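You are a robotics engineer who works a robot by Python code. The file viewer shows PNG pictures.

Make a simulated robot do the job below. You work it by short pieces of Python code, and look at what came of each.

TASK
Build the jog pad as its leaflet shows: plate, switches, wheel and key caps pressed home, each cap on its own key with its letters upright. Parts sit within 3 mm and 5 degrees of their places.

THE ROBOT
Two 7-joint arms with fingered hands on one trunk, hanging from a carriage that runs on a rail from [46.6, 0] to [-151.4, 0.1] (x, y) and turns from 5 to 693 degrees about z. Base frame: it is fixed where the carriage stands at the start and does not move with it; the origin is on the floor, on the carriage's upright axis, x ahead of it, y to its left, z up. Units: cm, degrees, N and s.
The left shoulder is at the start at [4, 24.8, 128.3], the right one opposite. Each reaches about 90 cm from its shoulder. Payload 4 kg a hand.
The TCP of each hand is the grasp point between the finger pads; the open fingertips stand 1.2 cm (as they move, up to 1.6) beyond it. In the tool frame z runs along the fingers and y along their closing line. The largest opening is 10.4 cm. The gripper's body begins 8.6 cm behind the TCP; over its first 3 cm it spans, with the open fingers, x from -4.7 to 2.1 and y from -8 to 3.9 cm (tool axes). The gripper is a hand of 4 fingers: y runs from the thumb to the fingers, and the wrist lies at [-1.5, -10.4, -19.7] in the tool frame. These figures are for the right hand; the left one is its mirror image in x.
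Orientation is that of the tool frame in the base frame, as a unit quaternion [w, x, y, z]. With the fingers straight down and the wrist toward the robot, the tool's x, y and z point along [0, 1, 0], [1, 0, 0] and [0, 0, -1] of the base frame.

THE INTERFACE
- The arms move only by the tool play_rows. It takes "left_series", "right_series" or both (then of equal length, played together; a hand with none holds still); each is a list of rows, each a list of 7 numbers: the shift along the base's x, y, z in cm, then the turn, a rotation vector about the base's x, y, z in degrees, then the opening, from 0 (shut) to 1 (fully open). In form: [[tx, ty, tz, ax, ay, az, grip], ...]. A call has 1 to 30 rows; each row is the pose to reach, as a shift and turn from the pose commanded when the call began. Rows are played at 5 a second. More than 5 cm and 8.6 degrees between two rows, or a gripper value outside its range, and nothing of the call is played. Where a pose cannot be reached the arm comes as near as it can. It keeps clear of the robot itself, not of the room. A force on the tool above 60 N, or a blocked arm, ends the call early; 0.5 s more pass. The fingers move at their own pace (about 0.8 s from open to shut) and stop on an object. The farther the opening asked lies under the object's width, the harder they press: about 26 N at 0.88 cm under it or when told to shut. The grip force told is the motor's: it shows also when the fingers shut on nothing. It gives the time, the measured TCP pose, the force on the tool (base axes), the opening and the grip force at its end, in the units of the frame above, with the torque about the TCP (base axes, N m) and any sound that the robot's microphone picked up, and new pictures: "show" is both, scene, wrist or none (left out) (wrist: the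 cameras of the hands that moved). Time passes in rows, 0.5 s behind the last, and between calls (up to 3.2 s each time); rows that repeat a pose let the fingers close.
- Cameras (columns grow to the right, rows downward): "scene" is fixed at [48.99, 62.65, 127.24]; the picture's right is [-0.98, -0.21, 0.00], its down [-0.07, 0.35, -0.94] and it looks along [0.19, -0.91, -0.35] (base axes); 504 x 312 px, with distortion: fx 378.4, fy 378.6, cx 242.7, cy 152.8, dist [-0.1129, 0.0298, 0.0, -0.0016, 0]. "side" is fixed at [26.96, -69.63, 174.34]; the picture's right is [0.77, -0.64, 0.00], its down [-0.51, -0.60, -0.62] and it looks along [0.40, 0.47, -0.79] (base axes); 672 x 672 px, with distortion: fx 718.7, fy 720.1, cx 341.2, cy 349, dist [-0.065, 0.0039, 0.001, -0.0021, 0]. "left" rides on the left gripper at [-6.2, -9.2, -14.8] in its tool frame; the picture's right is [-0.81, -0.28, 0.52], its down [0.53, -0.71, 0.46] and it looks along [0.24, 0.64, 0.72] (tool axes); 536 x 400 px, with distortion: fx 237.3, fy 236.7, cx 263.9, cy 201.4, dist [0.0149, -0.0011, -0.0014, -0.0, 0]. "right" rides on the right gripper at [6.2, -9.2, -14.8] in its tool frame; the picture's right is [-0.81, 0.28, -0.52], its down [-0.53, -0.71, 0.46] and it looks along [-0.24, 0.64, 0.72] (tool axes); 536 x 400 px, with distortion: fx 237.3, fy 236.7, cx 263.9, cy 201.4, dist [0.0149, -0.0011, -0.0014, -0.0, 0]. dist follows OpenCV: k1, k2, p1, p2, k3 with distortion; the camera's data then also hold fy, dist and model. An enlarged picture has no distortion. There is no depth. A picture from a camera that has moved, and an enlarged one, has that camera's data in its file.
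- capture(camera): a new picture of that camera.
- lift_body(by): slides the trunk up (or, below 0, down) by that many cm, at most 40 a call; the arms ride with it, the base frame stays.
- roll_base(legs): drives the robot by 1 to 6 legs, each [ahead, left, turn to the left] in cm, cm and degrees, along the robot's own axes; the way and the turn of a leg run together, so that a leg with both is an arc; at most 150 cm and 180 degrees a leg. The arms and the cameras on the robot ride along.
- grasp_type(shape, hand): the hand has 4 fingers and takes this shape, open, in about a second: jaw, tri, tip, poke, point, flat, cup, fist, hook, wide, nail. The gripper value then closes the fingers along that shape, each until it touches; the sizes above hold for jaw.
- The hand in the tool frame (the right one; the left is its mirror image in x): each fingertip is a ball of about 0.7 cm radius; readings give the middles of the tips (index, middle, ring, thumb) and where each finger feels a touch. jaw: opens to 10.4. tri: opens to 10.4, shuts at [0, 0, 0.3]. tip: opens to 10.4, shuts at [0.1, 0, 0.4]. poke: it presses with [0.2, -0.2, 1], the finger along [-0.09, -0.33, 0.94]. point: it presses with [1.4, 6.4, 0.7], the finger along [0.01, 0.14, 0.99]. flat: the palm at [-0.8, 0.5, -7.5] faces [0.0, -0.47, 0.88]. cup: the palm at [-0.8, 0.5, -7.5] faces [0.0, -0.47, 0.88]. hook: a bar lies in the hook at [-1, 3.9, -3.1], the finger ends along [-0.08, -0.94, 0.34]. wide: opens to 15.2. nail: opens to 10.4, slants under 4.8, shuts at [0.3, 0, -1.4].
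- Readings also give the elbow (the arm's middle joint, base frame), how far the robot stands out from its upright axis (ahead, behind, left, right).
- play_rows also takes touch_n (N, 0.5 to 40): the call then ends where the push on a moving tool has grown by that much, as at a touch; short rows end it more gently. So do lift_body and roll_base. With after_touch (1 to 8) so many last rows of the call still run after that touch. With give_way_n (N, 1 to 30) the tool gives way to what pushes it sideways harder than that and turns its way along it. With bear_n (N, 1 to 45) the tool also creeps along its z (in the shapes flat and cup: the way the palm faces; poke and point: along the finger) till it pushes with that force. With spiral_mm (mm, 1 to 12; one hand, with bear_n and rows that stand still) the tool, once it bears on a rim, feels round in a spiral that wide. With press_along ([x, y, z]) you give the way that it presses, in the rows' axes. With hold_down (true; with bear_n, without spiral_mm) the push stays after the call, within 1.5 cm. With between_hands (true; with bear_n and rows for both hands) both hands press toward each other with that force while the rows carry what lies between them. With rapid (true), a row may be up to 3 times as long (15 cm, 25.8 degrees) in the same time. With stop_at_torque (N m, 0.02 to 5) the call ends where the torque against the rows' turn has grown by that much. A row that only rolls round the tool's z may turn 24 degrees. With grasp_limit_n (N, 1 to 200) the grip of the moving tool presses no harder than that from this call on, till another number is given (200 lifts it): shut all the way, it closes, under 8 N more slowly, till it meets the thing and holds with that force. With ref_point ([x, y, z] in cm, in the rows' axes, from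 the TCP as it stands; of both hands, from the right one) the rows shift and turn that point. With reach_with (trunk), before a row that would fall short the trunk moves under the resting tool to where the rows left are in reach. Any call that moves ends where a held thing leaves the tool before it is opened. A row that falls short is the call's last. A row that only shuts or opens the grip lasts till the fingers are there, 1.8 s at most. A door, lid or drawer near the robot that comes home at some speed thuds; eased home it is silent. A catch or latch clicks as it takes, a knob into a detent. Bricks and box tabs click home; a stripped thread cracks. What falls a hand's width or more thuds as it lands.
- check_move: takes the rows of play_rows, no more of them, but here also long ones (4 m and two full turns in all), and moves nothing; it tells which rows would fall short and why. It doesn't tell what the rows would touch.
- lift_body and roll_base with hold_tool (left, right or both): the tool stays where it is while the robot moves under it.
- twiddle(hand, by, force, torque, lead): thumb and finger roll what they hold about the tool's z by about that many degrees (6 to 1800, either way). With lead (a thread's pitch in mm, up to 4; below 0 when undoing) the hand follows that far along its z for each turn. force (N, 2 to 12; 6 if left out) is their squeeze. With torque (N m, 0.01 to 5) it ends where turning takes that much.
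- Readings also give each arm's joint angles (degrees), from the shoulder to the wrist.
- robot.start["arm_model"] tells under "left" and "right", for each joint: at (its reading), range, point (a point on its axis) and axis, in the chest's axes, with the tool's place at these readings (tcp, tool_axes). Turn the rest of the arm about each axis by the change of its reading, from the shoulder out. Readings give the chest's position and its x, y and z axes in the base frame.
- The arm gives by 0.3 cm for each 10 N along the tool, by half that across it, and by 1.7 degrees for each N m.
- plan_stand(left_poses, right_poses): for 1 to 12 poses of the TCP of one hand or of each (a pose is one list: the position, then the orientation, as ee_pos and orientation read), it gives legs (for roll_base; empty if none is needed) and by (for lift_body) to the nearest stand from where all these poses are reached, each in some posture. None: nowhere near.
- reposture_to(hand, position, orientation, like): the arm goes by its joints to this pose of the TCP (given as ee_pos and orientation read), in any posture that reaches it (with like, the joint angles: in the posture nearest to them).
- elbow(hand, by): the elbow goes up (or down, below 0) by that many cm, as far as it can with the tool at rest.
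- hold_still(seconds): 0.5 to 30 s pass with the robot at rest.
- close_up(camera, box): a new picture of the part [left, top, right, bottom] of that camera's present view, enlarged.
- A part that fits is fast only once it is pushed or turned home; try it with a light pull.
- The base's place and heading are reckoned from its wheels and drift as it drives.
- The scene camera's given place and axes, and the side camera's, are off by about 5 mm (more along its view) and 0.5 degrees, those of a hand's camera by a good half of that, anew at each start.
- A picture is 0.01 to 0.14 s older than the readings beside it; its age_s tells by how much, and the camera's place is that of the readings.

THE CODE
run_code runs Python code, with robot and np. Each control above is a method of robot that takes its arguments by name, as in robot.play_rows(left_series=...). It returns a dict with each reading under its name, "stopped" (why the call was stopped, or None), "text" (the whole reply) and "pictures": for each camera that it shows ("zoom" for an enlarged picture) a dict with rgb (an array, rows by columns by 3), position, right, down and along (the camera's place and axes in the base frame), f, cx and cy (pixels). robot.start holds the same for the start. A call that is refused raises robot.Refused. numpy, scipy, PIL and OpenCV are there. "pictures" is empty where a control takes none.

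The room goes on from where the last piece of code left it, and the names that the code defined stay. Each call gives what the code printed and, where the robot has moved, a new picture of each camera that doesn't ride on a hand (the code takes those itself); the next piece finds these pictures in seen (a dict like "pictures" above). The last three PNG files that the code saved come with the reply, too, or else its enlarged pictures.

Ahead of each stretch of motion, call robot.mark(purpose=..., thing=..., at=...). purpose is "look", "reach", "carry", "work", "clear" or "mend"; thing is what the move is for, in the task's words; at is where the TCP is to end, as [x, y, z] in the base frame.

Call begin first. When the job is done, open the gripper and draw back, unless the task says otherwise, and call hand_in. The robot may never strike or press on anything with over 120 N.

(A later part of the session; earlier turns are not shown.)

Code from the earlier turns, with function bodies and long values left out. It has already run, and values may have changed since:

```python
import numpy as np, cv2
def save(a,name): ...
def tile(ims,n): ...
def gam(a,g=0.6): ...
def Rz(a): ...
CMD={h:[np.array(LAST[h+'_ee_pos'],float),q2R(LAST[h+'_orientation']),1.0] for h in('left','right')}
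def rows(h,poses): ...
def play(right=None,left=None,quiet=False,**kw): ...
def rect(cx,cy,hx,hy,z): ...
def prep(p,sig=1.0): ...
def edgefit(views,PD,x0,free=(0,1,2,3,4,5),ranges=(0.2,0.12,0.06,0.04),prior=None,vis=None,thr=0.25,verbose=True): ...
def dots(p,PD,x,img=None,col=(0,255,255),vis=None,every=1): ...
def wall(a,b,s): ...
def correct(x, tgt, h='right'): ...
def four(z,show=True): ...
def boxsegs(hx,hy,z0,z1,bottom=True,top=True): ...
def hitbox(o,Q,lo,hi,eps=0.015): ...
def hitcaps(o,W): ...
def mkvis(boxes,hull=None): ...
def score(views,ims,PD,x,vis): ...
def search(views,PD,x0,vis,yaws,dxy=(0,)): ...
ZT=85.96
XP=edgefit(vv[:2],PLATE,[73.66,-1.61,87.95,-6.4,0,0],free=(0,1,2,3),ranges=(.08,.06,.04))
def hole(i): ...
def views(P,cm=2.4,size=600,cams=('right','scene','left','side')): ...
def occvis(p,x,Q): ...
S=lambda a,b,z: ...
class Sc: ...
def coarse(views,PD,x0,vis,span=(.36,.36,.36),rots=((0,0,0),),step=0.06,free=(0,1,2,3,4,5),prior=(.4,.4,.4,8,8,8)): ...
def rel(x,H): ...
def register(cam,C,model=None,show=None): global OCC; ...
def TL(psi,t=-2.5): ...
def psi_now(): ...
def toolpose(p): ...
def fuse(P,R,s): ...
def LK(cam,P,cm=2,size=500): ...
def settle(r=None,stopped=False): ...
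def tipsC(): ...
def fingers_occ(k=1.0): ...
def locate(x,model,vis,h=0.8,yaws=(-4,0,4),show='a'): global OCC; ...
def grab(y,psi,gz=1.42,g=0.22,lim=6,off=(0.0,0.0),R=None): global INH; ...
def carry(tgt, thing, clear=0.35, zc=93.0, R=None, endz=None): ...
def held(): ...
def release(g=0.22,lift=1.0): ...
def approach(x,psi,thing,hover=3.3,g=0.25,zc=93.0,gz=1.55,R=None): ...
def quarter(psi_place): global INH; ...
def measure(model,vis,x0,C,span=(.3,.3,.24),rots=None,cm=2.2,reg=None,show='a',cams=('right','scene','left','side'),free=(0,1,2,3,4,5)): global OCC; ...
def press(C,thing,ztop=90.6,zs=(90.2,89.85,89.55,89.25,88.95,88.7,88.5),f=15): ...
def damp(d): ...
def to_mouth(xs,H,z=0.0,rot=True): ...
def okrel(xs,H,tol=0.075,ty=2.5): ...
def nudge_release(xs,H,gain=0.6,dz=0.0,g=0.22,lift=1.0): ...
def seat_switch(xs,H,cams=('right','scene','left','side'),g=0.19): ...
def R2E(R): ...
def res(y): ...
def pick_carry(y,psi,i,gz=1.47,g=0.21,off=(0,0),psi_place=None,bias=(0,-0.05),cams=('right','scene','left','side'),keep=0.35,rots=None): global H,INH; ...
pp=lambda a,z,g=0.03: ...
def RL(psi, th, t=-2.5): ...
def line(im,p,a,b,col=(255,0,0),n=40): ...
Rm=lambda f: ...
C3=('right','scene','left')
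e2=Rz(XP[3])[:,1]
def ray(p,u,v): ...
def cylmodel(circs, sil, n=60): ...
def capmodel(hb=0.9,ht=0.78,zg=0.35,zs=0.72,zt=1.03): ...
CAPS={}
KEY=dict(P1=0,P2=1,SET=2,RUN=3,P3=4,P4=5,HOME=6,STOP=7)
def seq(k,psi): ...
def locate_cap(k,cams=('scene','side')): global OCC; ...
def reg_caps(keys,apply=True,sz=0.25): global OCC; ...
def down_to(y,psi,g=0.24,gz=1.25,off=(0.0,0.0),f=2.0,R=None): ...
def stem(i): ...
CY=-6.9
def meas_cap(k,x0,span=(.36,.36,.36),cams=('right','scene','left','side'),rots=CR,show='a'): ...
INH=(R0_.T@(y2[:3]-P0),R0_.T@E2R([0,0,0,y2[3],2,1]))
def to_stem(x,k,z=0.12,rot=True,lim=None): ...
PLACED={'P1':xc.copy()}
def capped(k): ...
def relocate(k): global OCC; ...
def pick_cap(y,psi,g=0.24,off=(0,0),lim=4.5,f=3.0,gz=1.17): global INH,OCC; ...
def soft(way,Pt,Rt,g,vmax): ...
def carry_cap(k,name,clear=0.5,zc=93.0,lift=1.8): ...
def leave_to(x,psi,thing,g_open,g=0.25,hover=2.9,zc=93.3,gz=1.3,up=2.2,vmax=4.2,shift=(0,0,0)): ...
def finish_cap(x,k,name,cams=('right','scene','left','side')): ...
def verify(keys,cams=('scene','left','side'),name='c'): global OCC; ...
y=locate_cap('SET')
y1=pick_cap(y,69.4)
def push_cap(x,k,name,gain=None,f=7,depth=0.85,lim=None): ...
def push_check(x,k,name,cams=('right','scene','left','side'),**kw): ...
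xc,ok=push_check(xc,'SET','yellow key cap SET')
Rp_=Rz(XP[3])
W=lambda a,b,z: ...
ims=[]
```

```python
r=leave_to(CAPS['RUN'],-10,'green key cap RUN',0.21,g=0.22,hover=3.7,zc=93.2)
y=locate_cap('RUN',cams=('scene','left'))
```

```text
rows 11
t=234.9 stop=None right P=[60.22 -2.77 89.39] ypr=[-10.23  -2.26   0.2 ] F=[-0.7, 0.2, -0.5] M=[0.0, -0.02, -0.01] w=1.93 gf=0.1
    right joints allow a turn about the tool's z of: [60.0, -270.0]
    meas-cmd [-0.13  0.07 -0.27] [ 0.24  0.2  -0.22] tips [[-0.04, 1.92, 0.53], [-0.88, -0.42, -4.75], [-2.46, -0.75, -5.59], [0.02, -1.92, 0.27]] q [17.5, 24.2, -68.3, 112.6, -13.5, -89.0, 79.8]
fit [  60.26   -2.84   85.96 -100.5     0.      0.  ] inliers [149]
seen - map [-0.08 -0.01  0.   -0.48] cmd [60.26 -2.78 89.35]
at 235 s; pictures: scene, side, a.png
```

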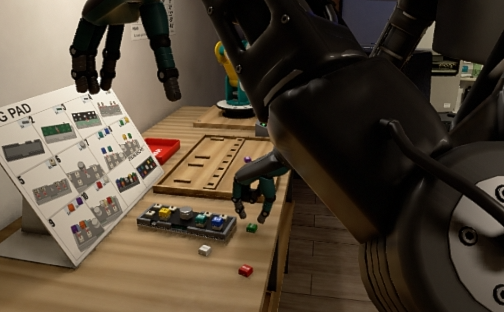

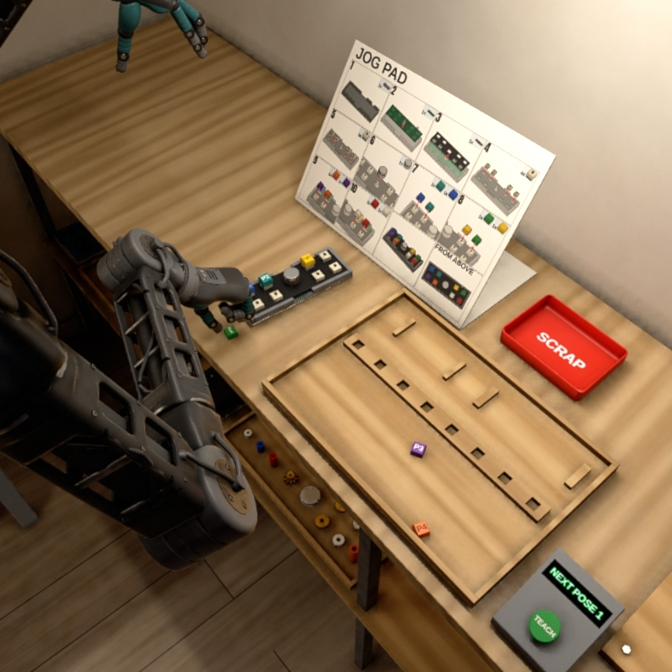

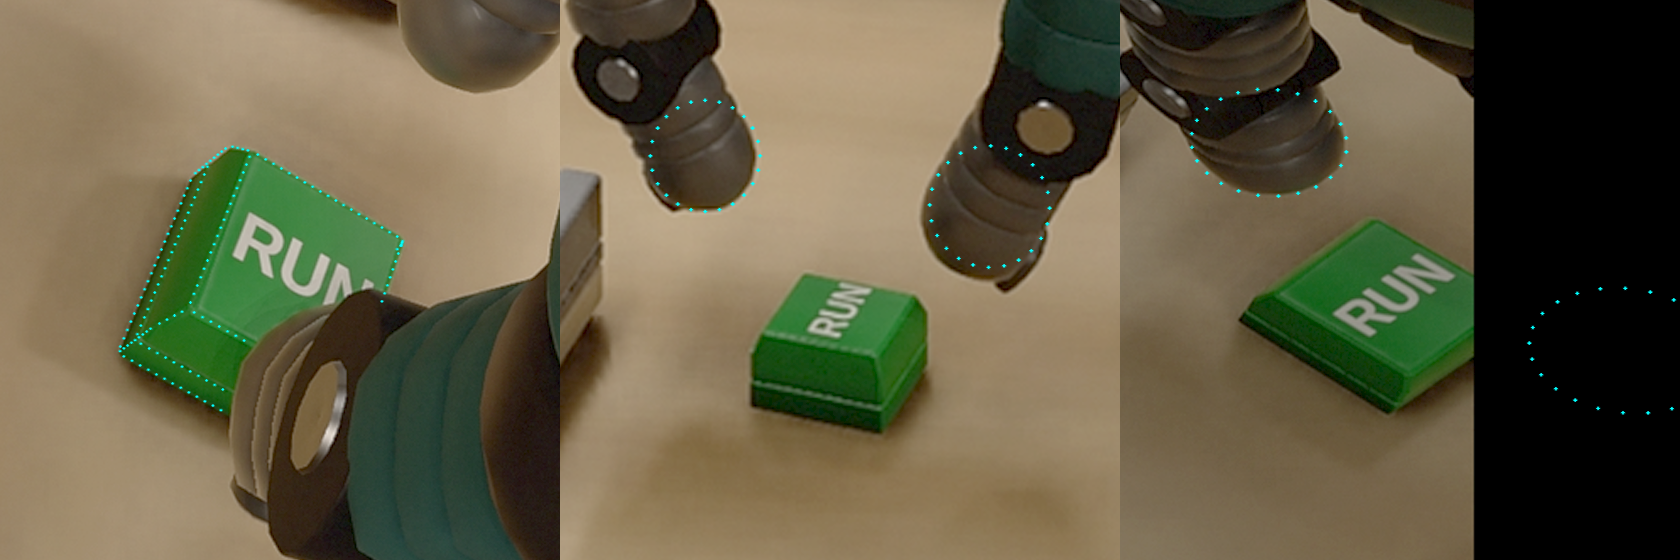

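```python
y1=pick_cap(y,-10.2,g=0.22,off=(0.03,0),lim=5)
if y1 is not None and abs(INH[0][0]-0.1)<0.3:
    r=carry_cap('RUN','green key cap RUN',lift=3.0);xc=meas_cap('RUN',held())
```

```text
t=236.6 stop=stopped in row 5 (right hand): the force on the tool changed by as much as was asked; the commanded pose now lies on the row's line, as far along as the tool got right P=[60.28 -2.86 87.38] ypr=[-10.13  -2.4   -0.52] F=[-0.2, -0.4, 0.5] M=[-0.01, 0.01, 0.01] w=2.18 gf=0.0
    right joints allow a turn about the tool's z of: [60.0, -270.0]
    stopped in row 5 (right hand): the force on the tool changed by as much as was asked; the commanded pose now lies on the row's line, as far along as the tool got
    meas-cmd [0.06 0.04 0.25] [-0.49  0.19  0.05] tips [[-0.04, 1.92, 0.53], [-0.88, -0.42, -4.75], [-2.46, -0.75, -5.59], [0.02, -1.92, 0.27]] q [16.7, 23.7, -68.9, 109.6, -14.9, -86.8, 80.7]
touch; cmd [60.22 -2.9  87.13] meas [60.28 -2.86 87.38]
t=237.7 stop=None right P=[60.19 -2.9  87.43] ypr=[-10.06  -2.55  -0.35] F=[-0.9, -0.2, 1.8] M=[-0.02, 0.0, 0.01] w=0.76 gf=5.2
    left_mean force: [0.07, 0.03, -0.02]
    right_mean force: [-0.13, -0.27, 0.7]
    right_touch: [[0.21, 0.64, 0.55], -, -, [-0.05, -1.15, 0.56]]
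    right joints allow a turn about the tool's z of: [60.0, -270.0]
    meas-cmd [-0.03 -0.    0.05] [-0.35  0.01  0.13] tips [[0.06, 1.06, 0.49], [-0.93, -0.43, -5.21], [-2.53, -0.62, -6.07], [0.02, -1.73, 0.42]] q [16.7, 23.7, -68.9, 109.7, -14.9, -86.8, 80.7]
fit [ 60.02  -2.83  85.96 -99.1   -0.39  -0.88] inliers [125]
[-0.24  0.01  0.    1.4  -0.39 -0.88]
in hand [ 0.03 -0.27  1.41]
rows 18
t=241.8 stop=None right P=[81.14 -0.75 90.97] ypr=[81.85 -3.43  0.24] F=[0.0, -0.5, -1.0] M=[-0.01, 0.01, -0.03] w=0.62 gf=4.7
    right_touch: [[0.11, 0.68, 0.67], -, -, [-0.01, -1.1, 0.55]]
    right joints allow a turn about the tool's z of: [170.0, -30.0]
    meas-cmd [-0.13 -0.03 -0.09] [ 0.03 -0.17 -0.15] tips [[0.06, 1.06, 0.49], [-0.92, -0.34, -5.66], [-2.49, -0.5, -6.37], [0.03, -1.61, 0.42]] q [54.6, 16.7, -70.4, 56.4, 92.6, -52.3, -59.9]
right reg [ 0.03 -0.04  0.1  -0.21]; left [ 0.03 -0.01]; fit [81.24 -0.94 89.54 -7.39  3.46  0.59] inliers [112, 104, 129, 31]
rel stem [ 0.04 -0.04  0.48] yaw -0.5 pitch 3.5 roll 0.6 below TCP 1.59
at 242 s; pictures: scene, side, b.png, a.png
```

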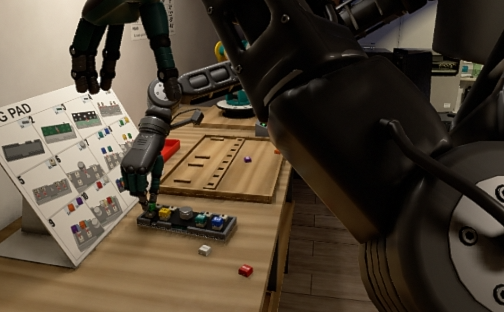

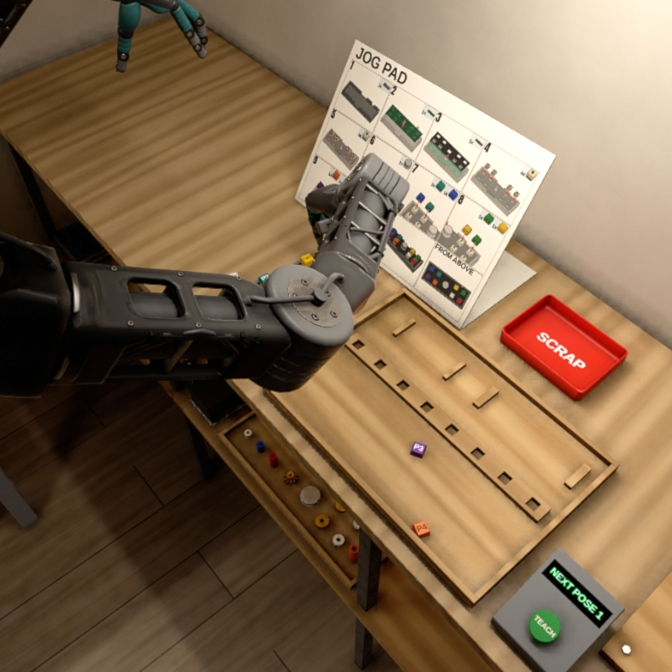

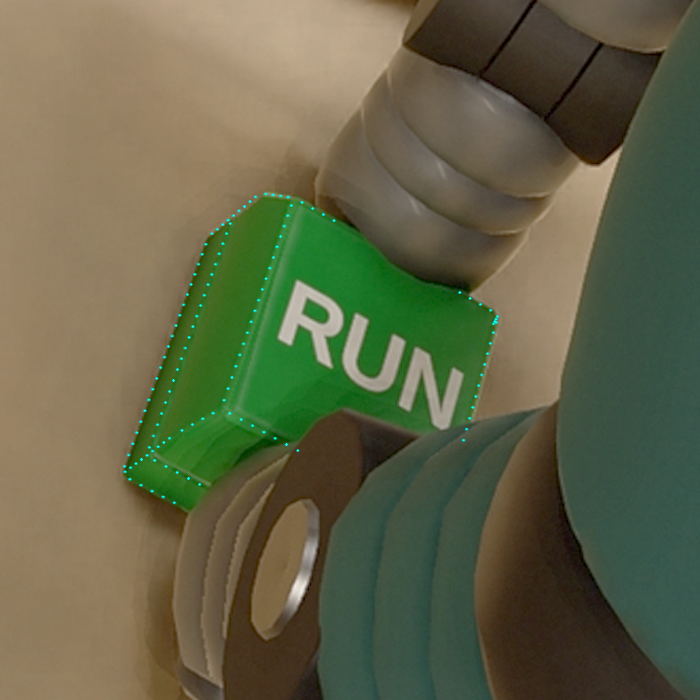

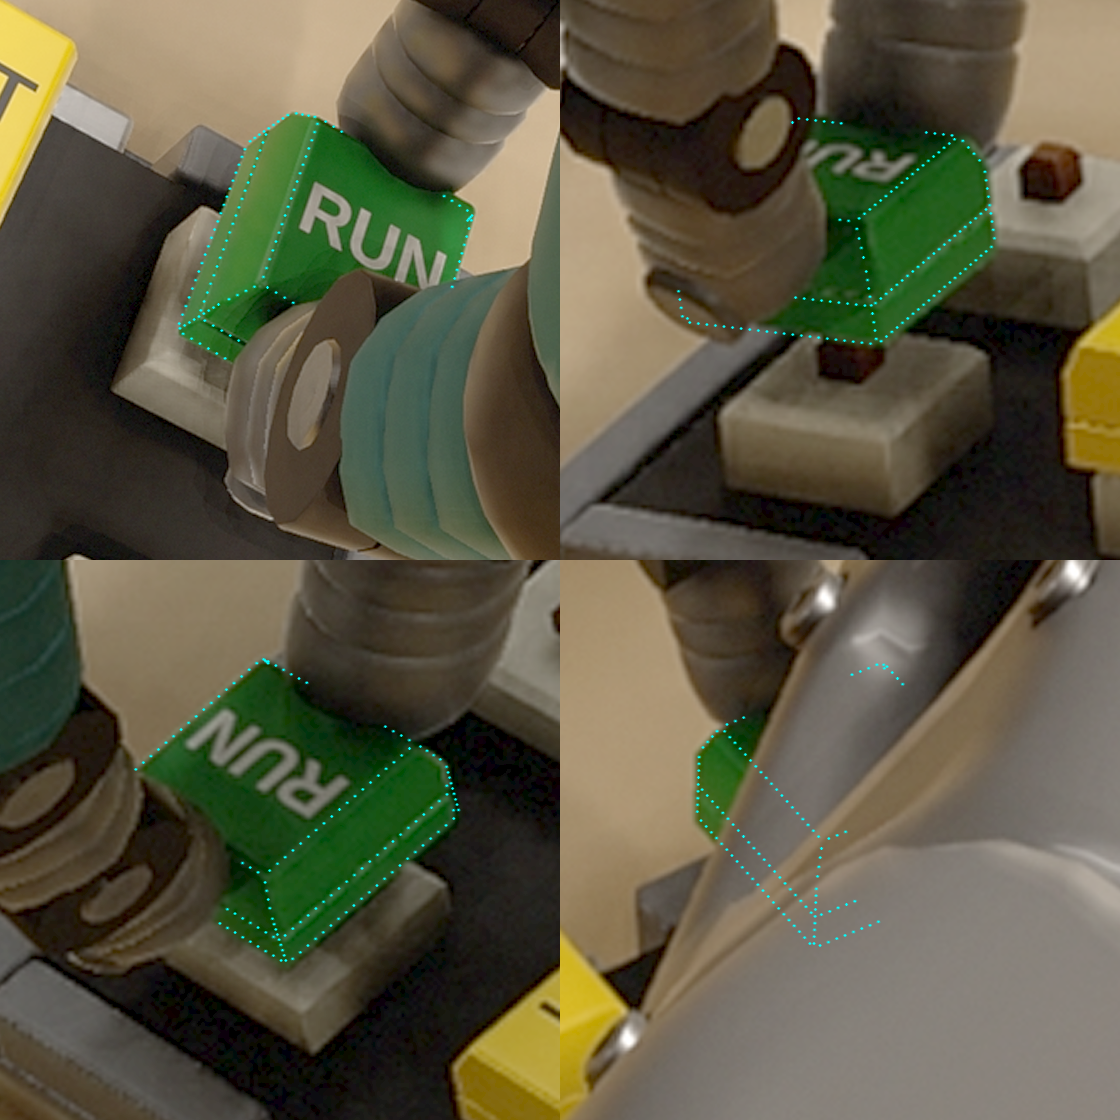

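```python
xc,ok=push_check(xc,'RUN','green key cap RUN',cams=C3)
```

```text
t=244.1 stop=stopped in row 7 (right hand): the force on the tool changed by as much as was asked; the commanded pose now lies on the row's line, as far along as the tool got right P=[81.2  -0.84 90.39] ypr=[82.71 -3.01 -2.22] F=[-0.2, -0.5, 2.7] M=[-0.03, -0.01, 0.0] w=0.62 gf=4.7
    right_touch: [[0.07, 0.58, 0.57], -, -, [-0.07, -1.05, 0.57]]
    right joints allow a turn about the tool's z of: [170.0, -30.0]
    heard: snap
    stopped in row 7 (right hand): the force on the tool changed by as much as was asked; the commanded pose now lies on the row's line, as far along as the tool got
    meas-cmd [-0.03 -0.08  0.43] [-0.11 -0.05  0.18] tips [[0.06, 1.06, 0.49], [-0.92, -0.34, -5.66], [-2.49, -0.5, -6.37], [0.03, -1.61, 0.42]] q [53.8, 17.0, -70.9, 57.4, 90.7, -50.4, -60.4]
right reg [ 0.06  0.   -0.03 -0.1 ]; left [ 0.03 -0.01]; fit [81.24 -0.9  88.8  -6.06  0.09  0.05] inliers [117, 113, 134]
rel stem [ 0.03 -0.01 -0.26] yaw 0.8 pitch 0.1 roll 0.0 below TCP 1.56
RUN snap True
at 244 s; pictures: scene, side, a.png
```

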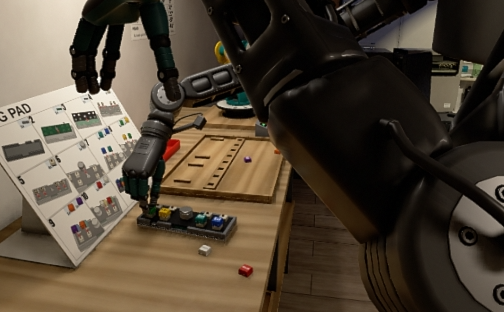

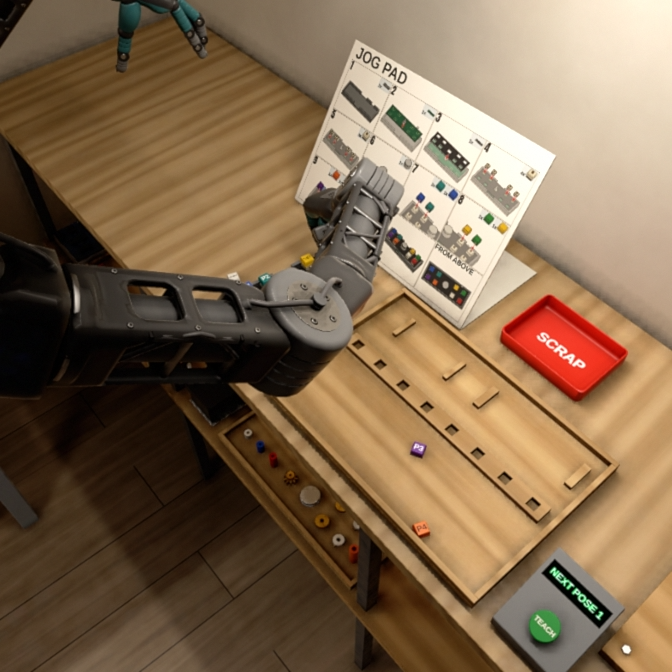

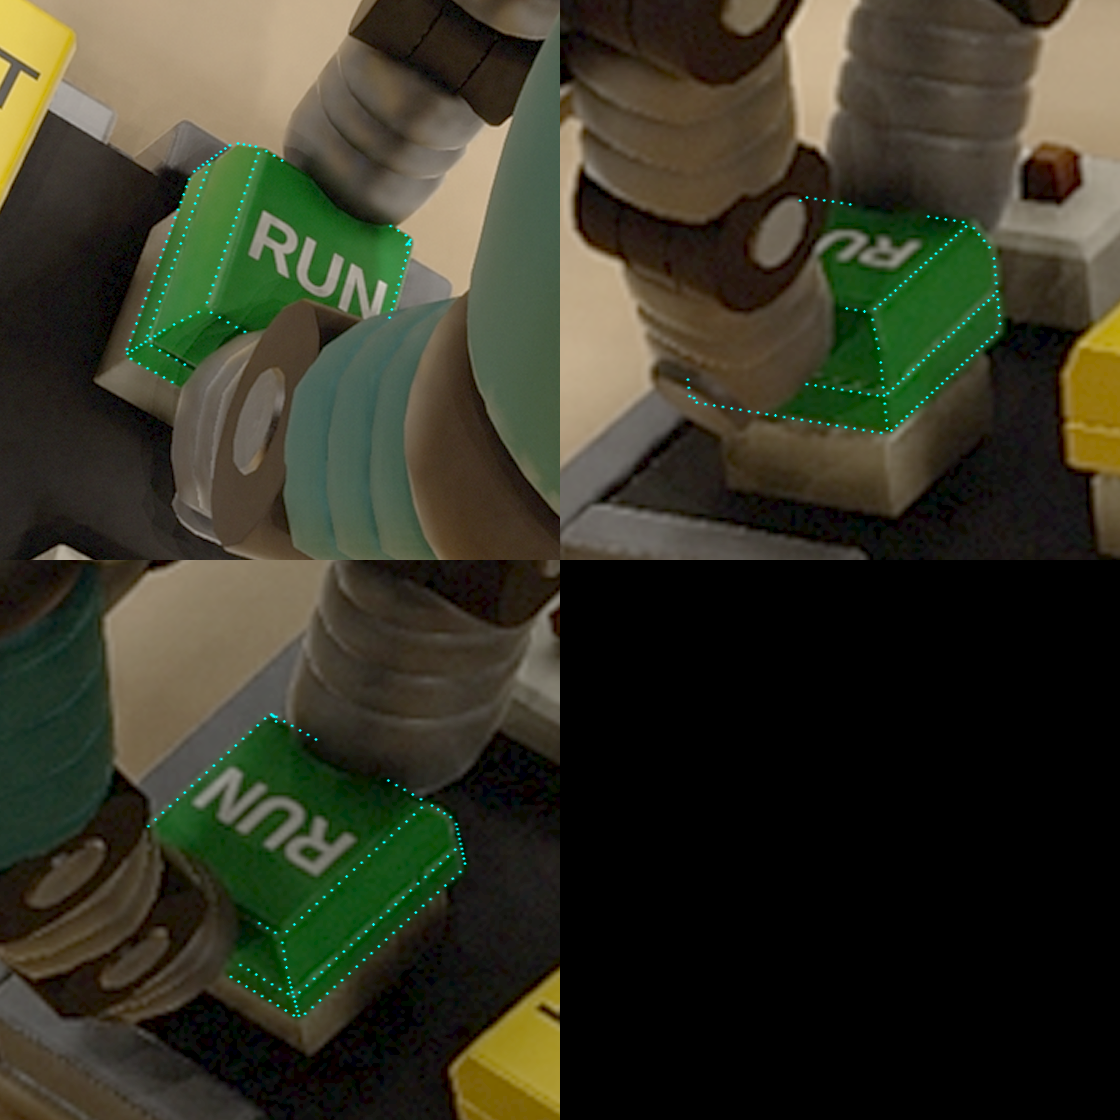

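```python
r=leave_to(CAPS['P3'],26.7,'purple key cap P3',0.21,g=0.24,hover=3.0,zc=93.3)
verify(['SET','RUN'])
y=locate_cap('P3')
```

```text
rows 16
t=247.7 stop=None right P=[ 67.5  -37.6   89.88] ypr=[26.82 -2.63 -0.13] F=[0.1, 0.9, 0.1] M=[-0.01, 0.0, -0.02] w=2.33 gf=0.1
    right joints allow a turn about the tool's z of: [0.0, 0.0]
    meas-cmd [-0.16  0.03  0.01] [-0.05 -0.18  0.11] tips [[0.08, 2.01, 0.38], [-0.76, -0.41, -4.68], [-2.51, -0.73, -5.45], [-0.07, -1.99, 0.27]] q [26.9, 78.4, -65.1, 103.9, 61.8, -17.6, 7.9]
SET rel hole [0.02 0.04 0.87] yaw -1.8 pitch -0.4 roll 0.4
RUN rel hole [0.03 0.03 0.87] yaw 0.5 pitch -0.5 roll 0.1
fit [ 67.71 -37.7   86.87 -64.06   0.     0.  ] inliers [150]
seen - map [ 0.05 -0.07  0.   -0.74] cmd [ 67.54 -37.62  89.79]
at 248 s; pictures: scene, side, c.png, a.png
```

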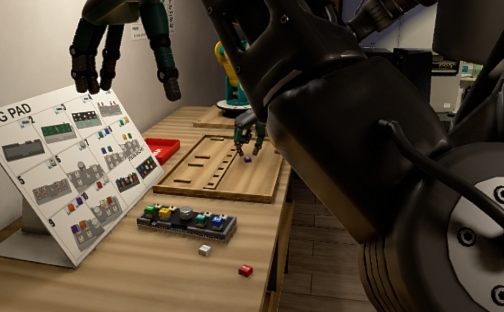

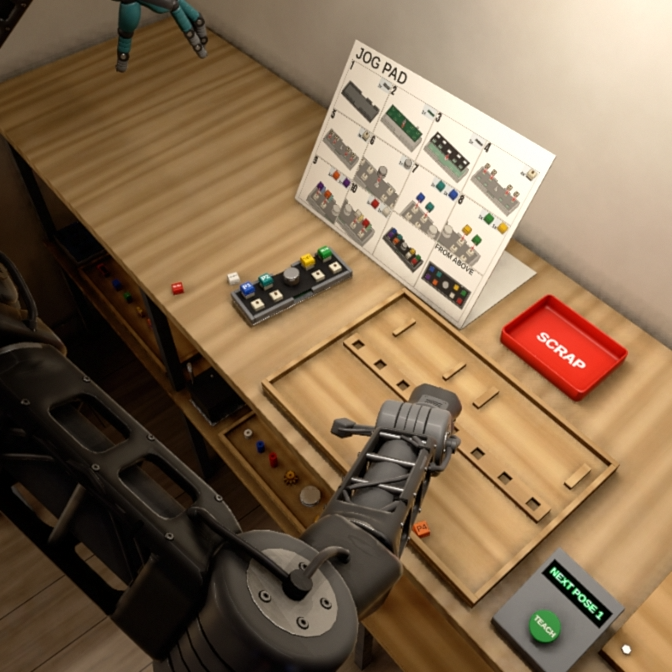

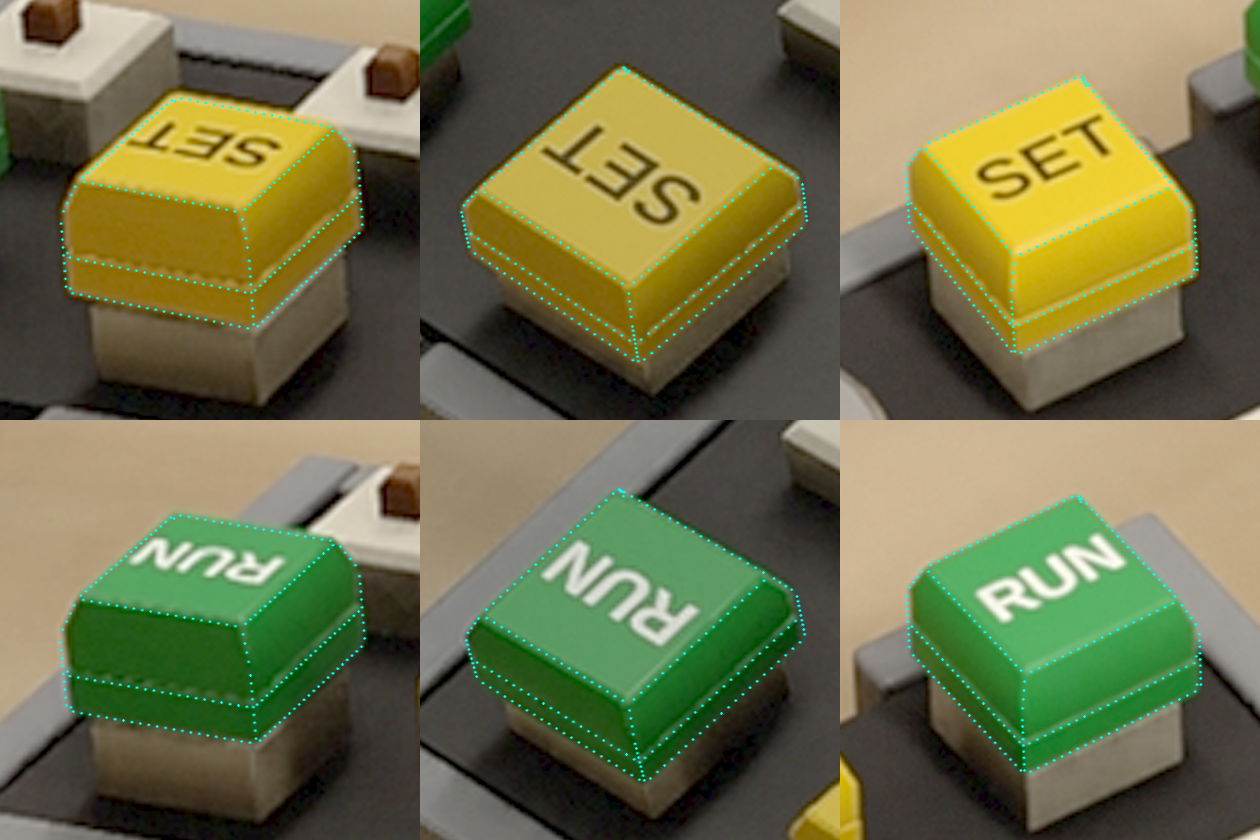

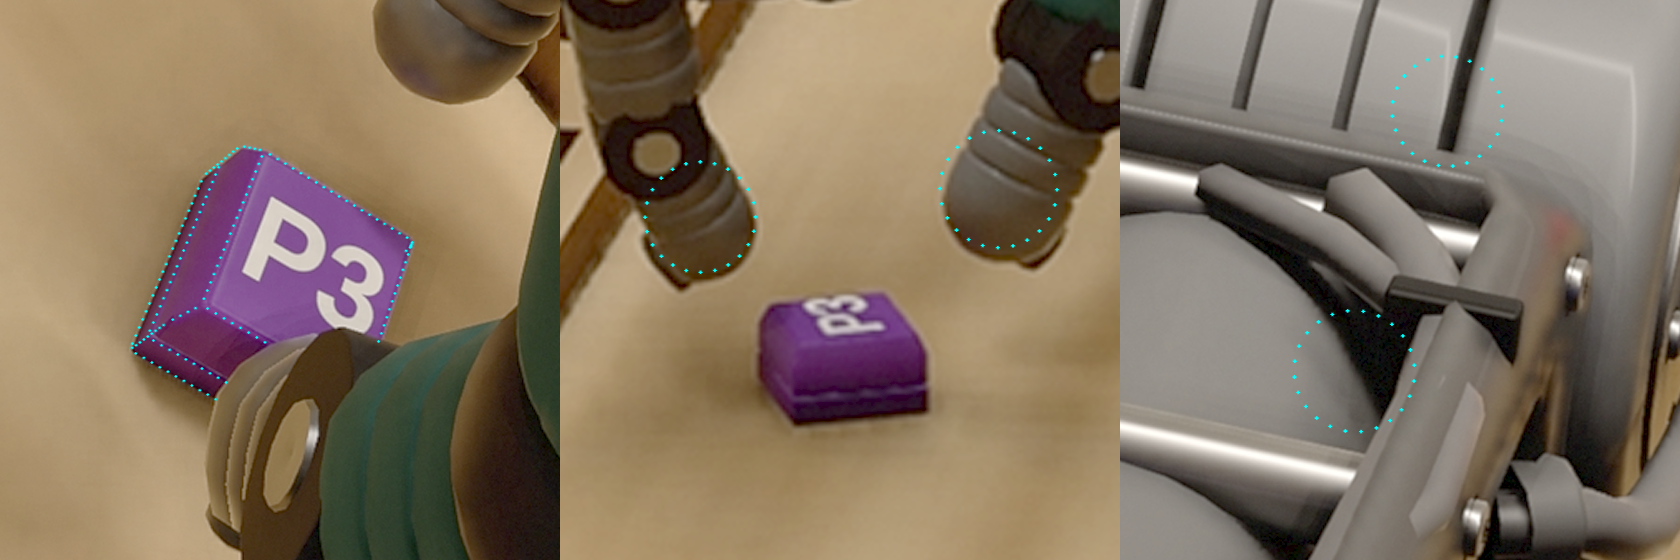

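```python
CY=-6.7
t=robot.check_move(right_series=rows('right',seq('P3',26.3)))['text'];print(t.split('\n')[0])
if 'every row' in t:
    y1=pick_cap(y,26.3,g=0.24,lim=5)
    if y1 is not None and abs(INH[0][0]-0.1)<0.3:
        r=carry_cap('P3','purple key cap P3',clear=0.65);xc=meas_cap('P3',held())
```

```text
every row is in reach
t=249.4 stop=stopped in row 4 (right hand): the force on the tool changed by as much as was asked; the commanded pose now lies on the row's line, as far along as the tool got right P=[ 67.78 -37.8   88.23] ypr=[26.25 -2.48 -0.08] F=[0.0, -0.2, 1.1] M=[-0.02, -0.02, -0.01] w=2.38 gf=0.0
    right_touch: [-, -, -, [0.36, -2.38, 1.23]]
    right joints allow a turn about the tool's z of: [0.0, 0.0]
    stopped in row 4 (right hand): the force on the tool changed by as much as was asked; the commanded pose now lies on the row's line, as far along as the tool got
    meas-cmd [ 0.05 -0.05  0.19] [-0.08 -0.01 -0.06] tips [[0.08, 2.01, 0.38], [-0.76, -0.41, -4.68], [-2.51, -0.73, -5.45], [-0.02, -2.02, 0.35]] q [26.3, 76.3, -65.4, 101.1, 61.1, -16.8, 7.7]
touch; cmd [ 67.73 -37.75  88.04] meas [ 67.78 -37.8   88.23]
t=250.8 stop=None right P=[ 67.79 -37.8   88.24] ypr=[26.25 -2.48 -0.08] F=[0.3, -0.3, 0.6] M=[-0.03, 0.01, 0.0] w=1.37 gf=4.5
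    left_mean force: [-0.23, 0.12, -0.21]
    right_mean force: [-0.2, -0.23, 0.65]
    right_touch: [[0.12, 0.78, 0.6], -, -, [0.02, -1.0, 0.47]]
    right joints allow a turn about the tool's z of: [0.0, 0.0]
    meas-cmd [ 0.06 -0.05  0.07] [-0.08 -0.01 -0.06] tips [[0.0, 1.2, 0.42], [-0.78, -0.42, -5.37], [-2.45, -0.77, -5.95], [0.05, -1.59, 0.36]] q [26.3, 76.3, -65.4, 101.1, 61.1, -16.7, 7.7]
fit [ 67.49 -37.59  86.88 -62.    -0.35   0.2 ] inliers [128]
[-0.21  0.11  0.01  2.06 -0.35  0.2 ]
in hand [ 0.26 -0.2   1.29]
rows 15
t=254.3 stop=None right P=[66.37 -2.27 91.2 ] ypr=[81.38 -2.49  0.53] F=[0.1, -0.4, 0.2] M=[0.0, -0.01, -0.04] w=1.41 gf=5.1
    right_touch: [[0.08, 0.73, 0.62], -, -, [0.13, -1.02, 0.49]]
    right joints allow a turn about the tool's z of: [150.0, -160.0]
    meas-cmd [-0.03 -0.01  0.12] [ 0.23  0.15 -0.19] tips [[0.0, 1.2, 0.42], [-0.75, -0.17, -5.72], [-2.49, -0.49, -6.45], [0.22, -1.49, 0.32]] q [43.4, 36.6, -73.0, 96.9, 73.3, -46.9, -33.0]
right reg [-0.02 -0.08  0.04 -0.03]; left [0.01 0.  ]; fit [66.09 -2.31 89.74 -9.8   5.99 -0.43] inliers [115, 118, 102, 99]
rel stem [-0.04  0.05  0.68] yaw -3.1 pitch 6.0 roll -0.4 below TCP 1.46
at 254 s; pictures: scene, side, b.png, a.png
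```

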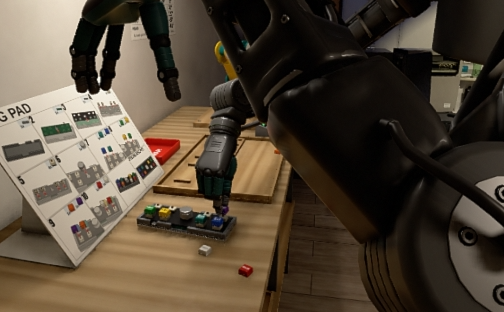

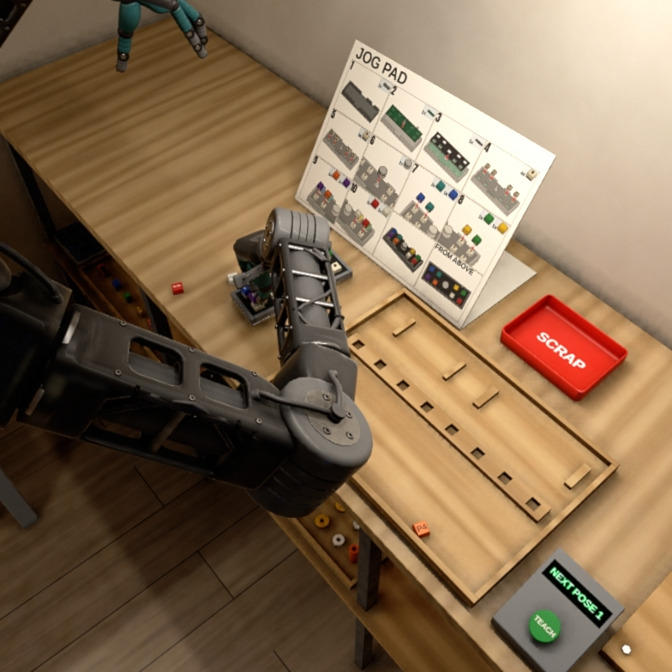

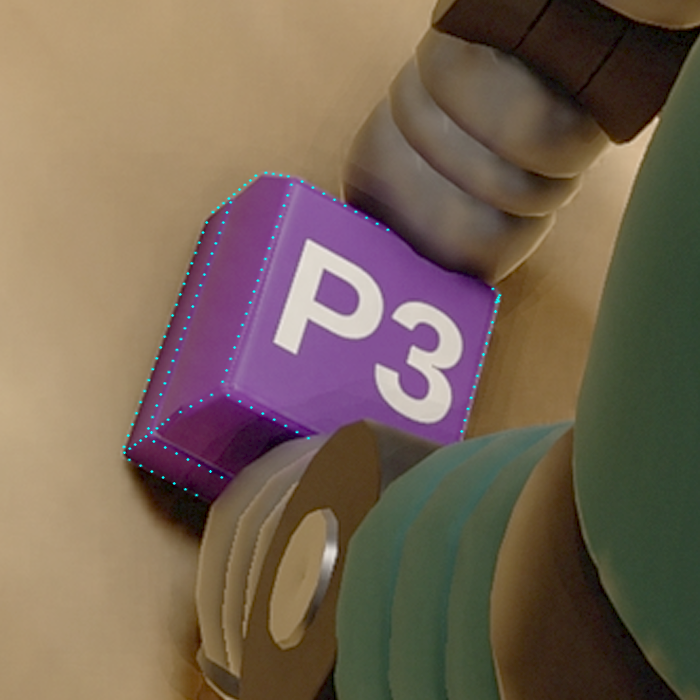

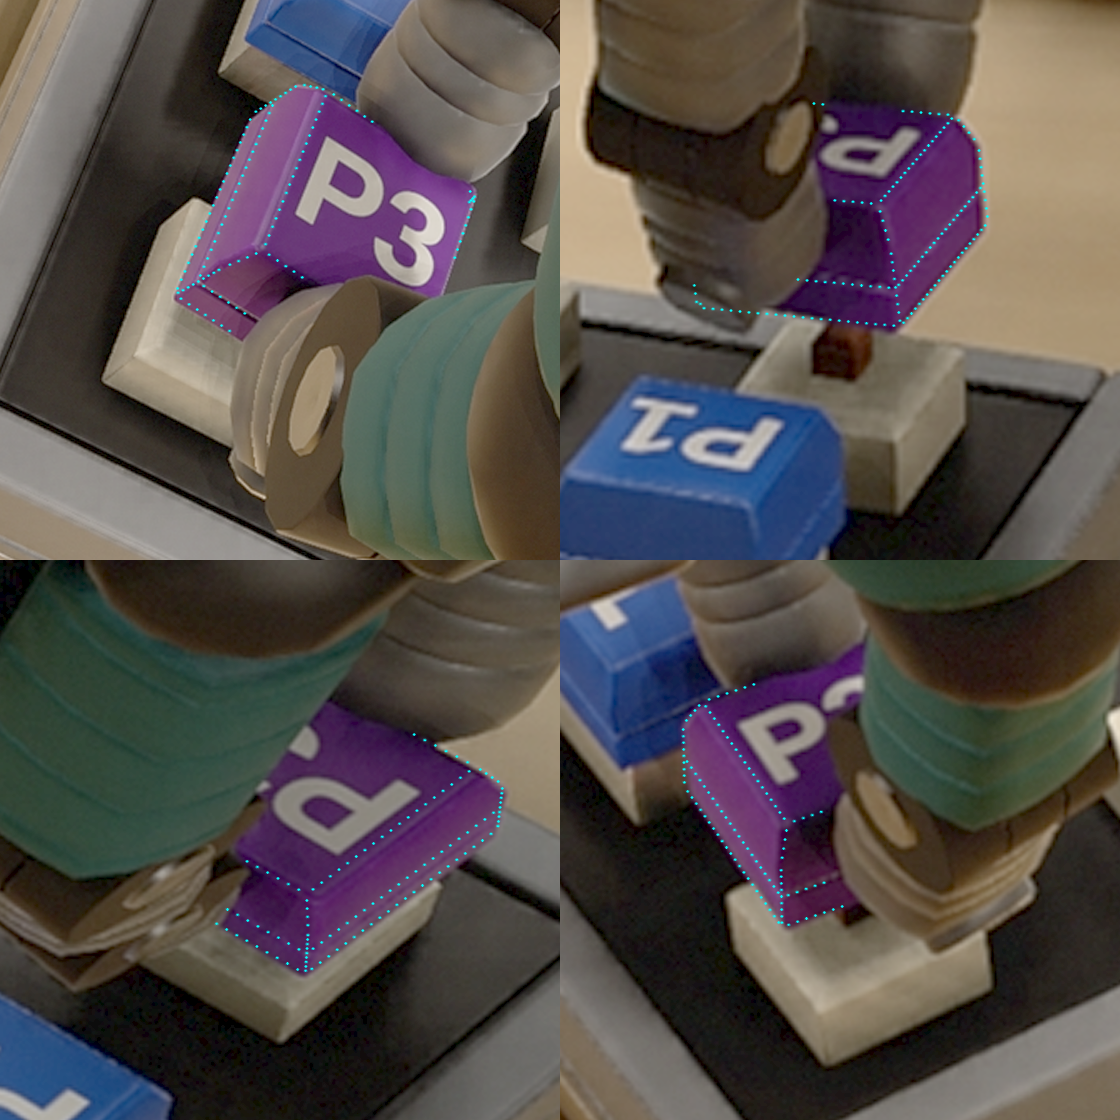

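```python
tg=to_stem(xc,'P3',0.15);xc=meas_cap('P3',tg,span=(.24,.24,.24),show='b')
d=xc[:3]-stem(4)
if np.linalg.norm(d[:2])<0.17 and max(abs(xc[4]),abs(xc[5]),abs(xc[3]-CY))<3.5:
    xc,ok=push_check(xc,'P3','purple key cap P3')
```

```text
t=255.3 stop=None right P=[66.17 -2.36 90.66] ypr=[84.73 -2.54 -5.39] F=[-0.9, 0.1, 0.2] M=[-0.01, 0.03, 0.0] w=1.41 gf=5.1
    right_touch: [[0.08, 0.82, 0.67], -, -, [0.18, -1.01, 0.52]]
    right joints allow a turn about the tool's z of: [150.0, -170.0]
    meas-cmd [-0.12 -0.04 -0.03] [-0.27  0.11  0.02] tips [[0.0, 1.2, 0.42], [-0.75, -0.17, -5.72], [-2.49, -0.49, -6.45], [0.22, -1.49, 0.32]] q [42.5, 37.6, -74.1, 99.4, 68.0, -44.2, -34.7]
right reg [-0.05 -0.04 -0.08  0.01]; left [0.04 0.01]; fit [66.05 -2.4  89.17 -7.21 -3.36 -0.97] inliers [124, 118, 88, 101]
rel stem [-0.06 -0.04  0.11] yaw -0.5 pitch -3.4 roll -1.0 below TCP 1.44
t=256.7 stop=None right P=[66.29 -2.28 90.15] ypr=[85.39 -3.23 -3.31] F=[0.5, -0.9, 4.8] M=[-0.02, 0.05, 0.0] w=1.51 gf=5.3
    right_touch: [[0.07, 0.86, 0.45], -, -, [0.04, -1.05, 0.38]]
    right joints allow a turn about the tool's z of: [150.0, -160.0]
    heard: snap
    meas-cmd [-0.04  0.08  0.34] [-0.36 -0.14  0.25] tips [[0.0, 1.2, 0.42], [-0.75, -0.17, -5.72], [-2.49, -0.49, -6.45], [0.15, -1.58, 0.23]] q [43.6, 37.0, -75.0, 96.8, 73.4, -44.0, -38.3]
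right reg [0.05 0.08 0.31 0.3 ]; left [ 0.03 -0.  ]; fit [66.12 -2.37 88.76 -5.51  5.08 -1.41] inliers [122, 109, 92, 108]
rel stem [ 0.   -0.01 -0.3 ] yaw 1.2 pitch 5.1 roll -1.4 below TCP 1.36
P3 snap True
at 257 s; pictures: scene, side, b.png, a.png
```

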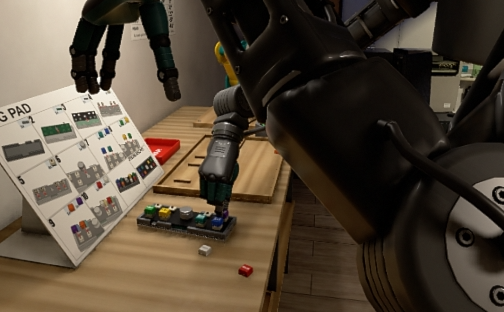

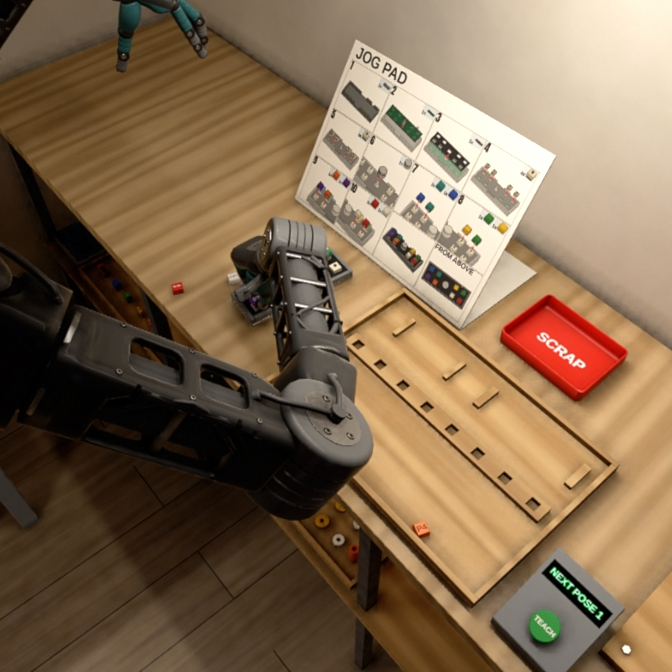

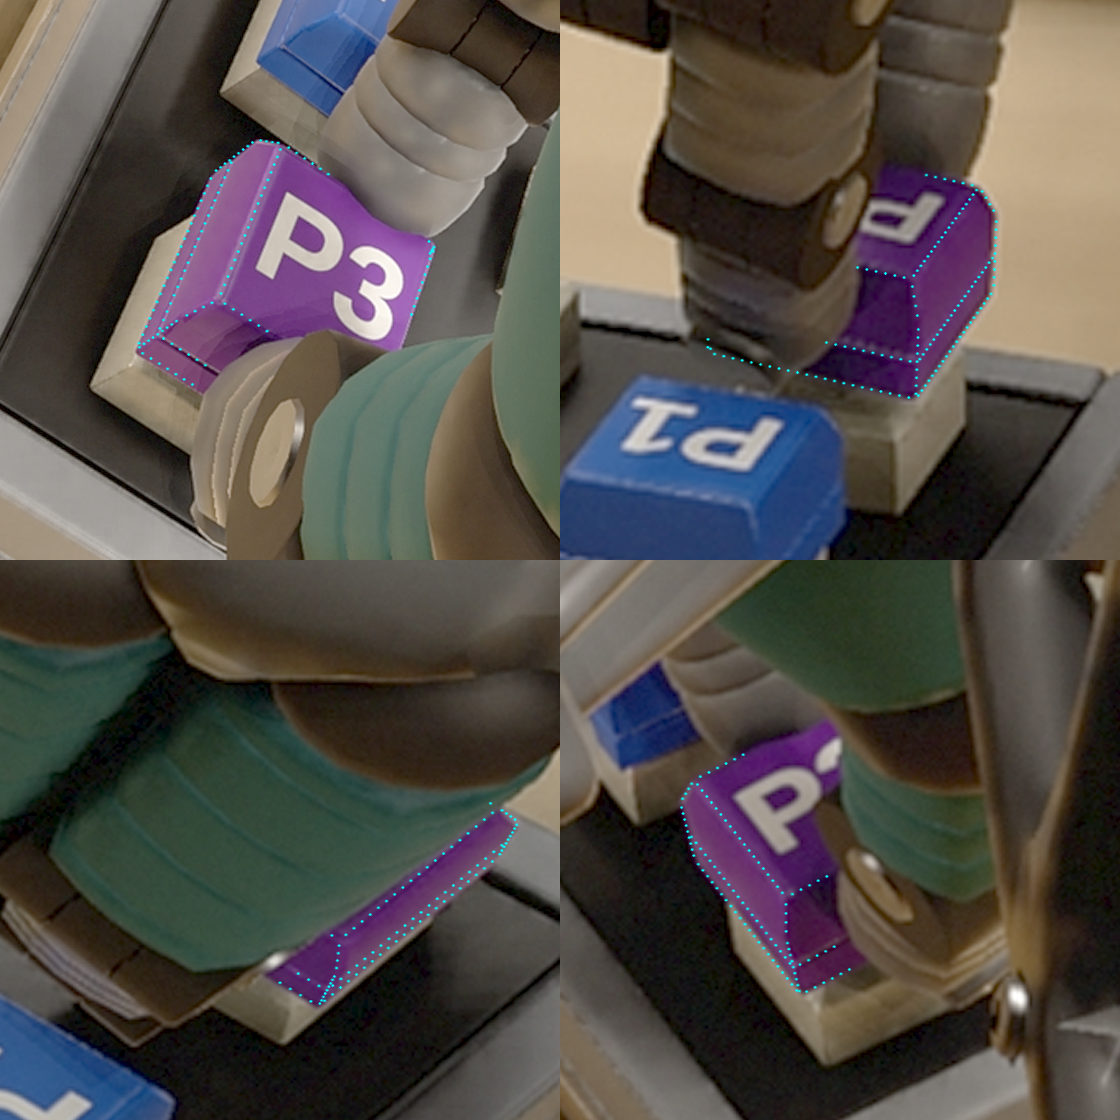

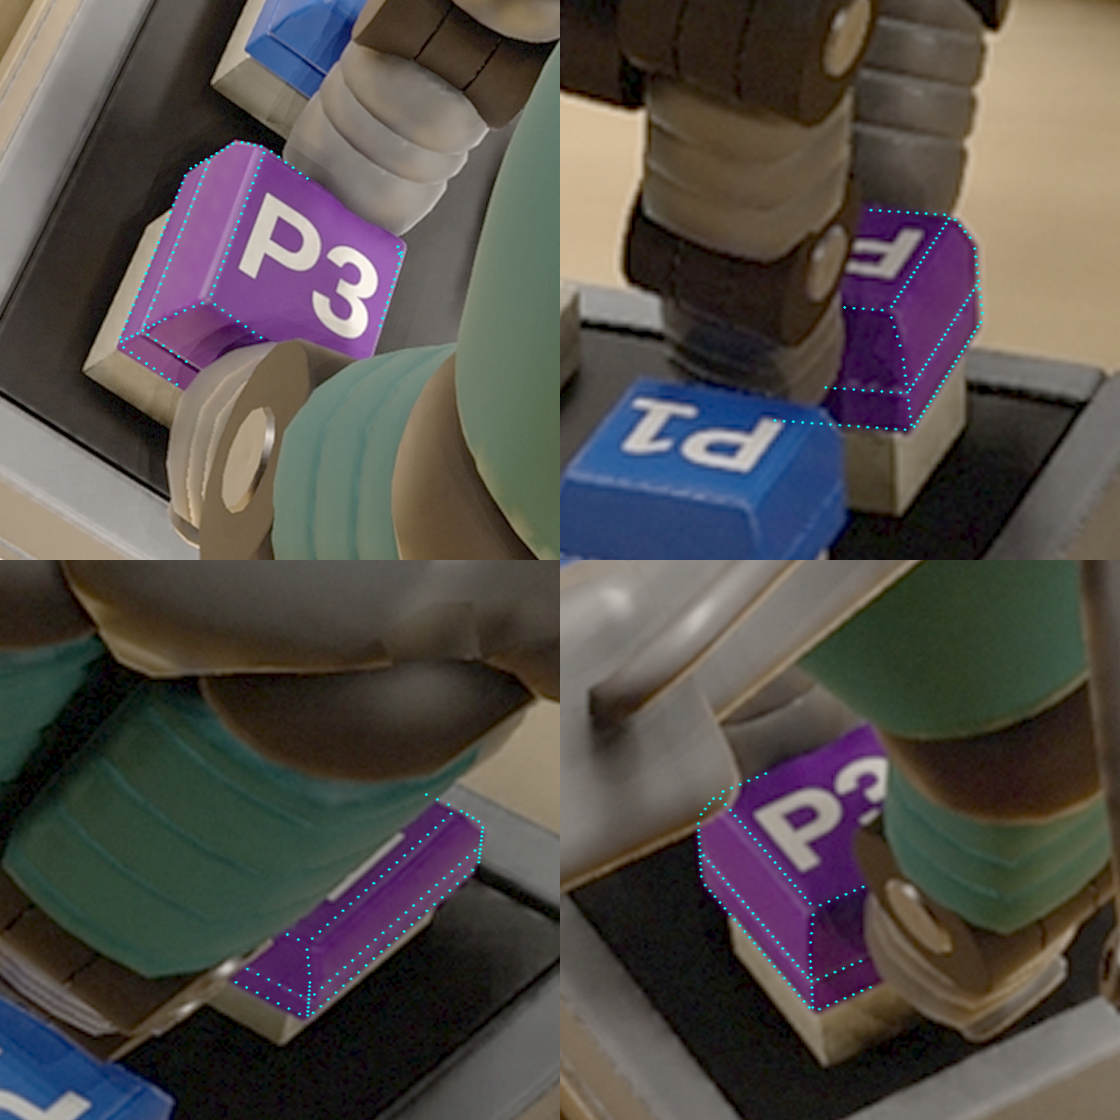

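```python
xh=CAPS['P4'].copy();xh[0]+=0.2
r=leave_to(xh,78,'orange key cap P4',0.19,g=0.235,hover=3.5,zc=93.3,shift=-0.25*e2)
verify(['P3'])
y=locate_cap('P4')
p=LK('right',CAPS['P4'][:3]+[0,0,1],3.5,800);im=gam(p['rgb'],.6).copy();dd=(y-CAPS['P4'])[:3]
line(im,p,np.array([58.6,-50,87.95])+dd,np.array([58.6,-43,87.95])+dd);line(im,p,np.array([57.79,-50,87.95])+dd,np.array([57.79,-43,87.95])+dd);save(im,'b')
```

```text
rows 17
t=260.5 stop=None right P=[ 59.73 -46.42  90.07] ypr=[78.3  -2.57 -0.31] F=[-0.2, 0.5, 0.1] M=[-0.04, 0.01, -0.01] w=2.18 gf=0.1
    right joints allow a turn about the tool's z of: [50.0, -110.0]
    meas-cmd [-0.22 -0.07 -0.3 ] [-0.   -0.32  0.29] tips [[0.0, 1.86, 0.43], [-0.91, -0.34, -4.68], [-2.46, -0.61, -5.59], [0.02, -1.85, 0.31]] q [22.8, 81.4, -58.9, 85.2, 133.1, -53.6, -105.3]
P3 rel hole [-0.01  0.02  0.88] yaw 1.4 pitch -0.1 roll -0.4
fit [ 59.83 -46.32  86.87 -21.58   0.     0.  ] inliers [120]
seen - map [ 0.08  0.03  0.   -0.25] cmd [ 59.85 -46.38  90.1 ]
at 261 s; pictures: scene, side, c.png, a.png, b.png
```

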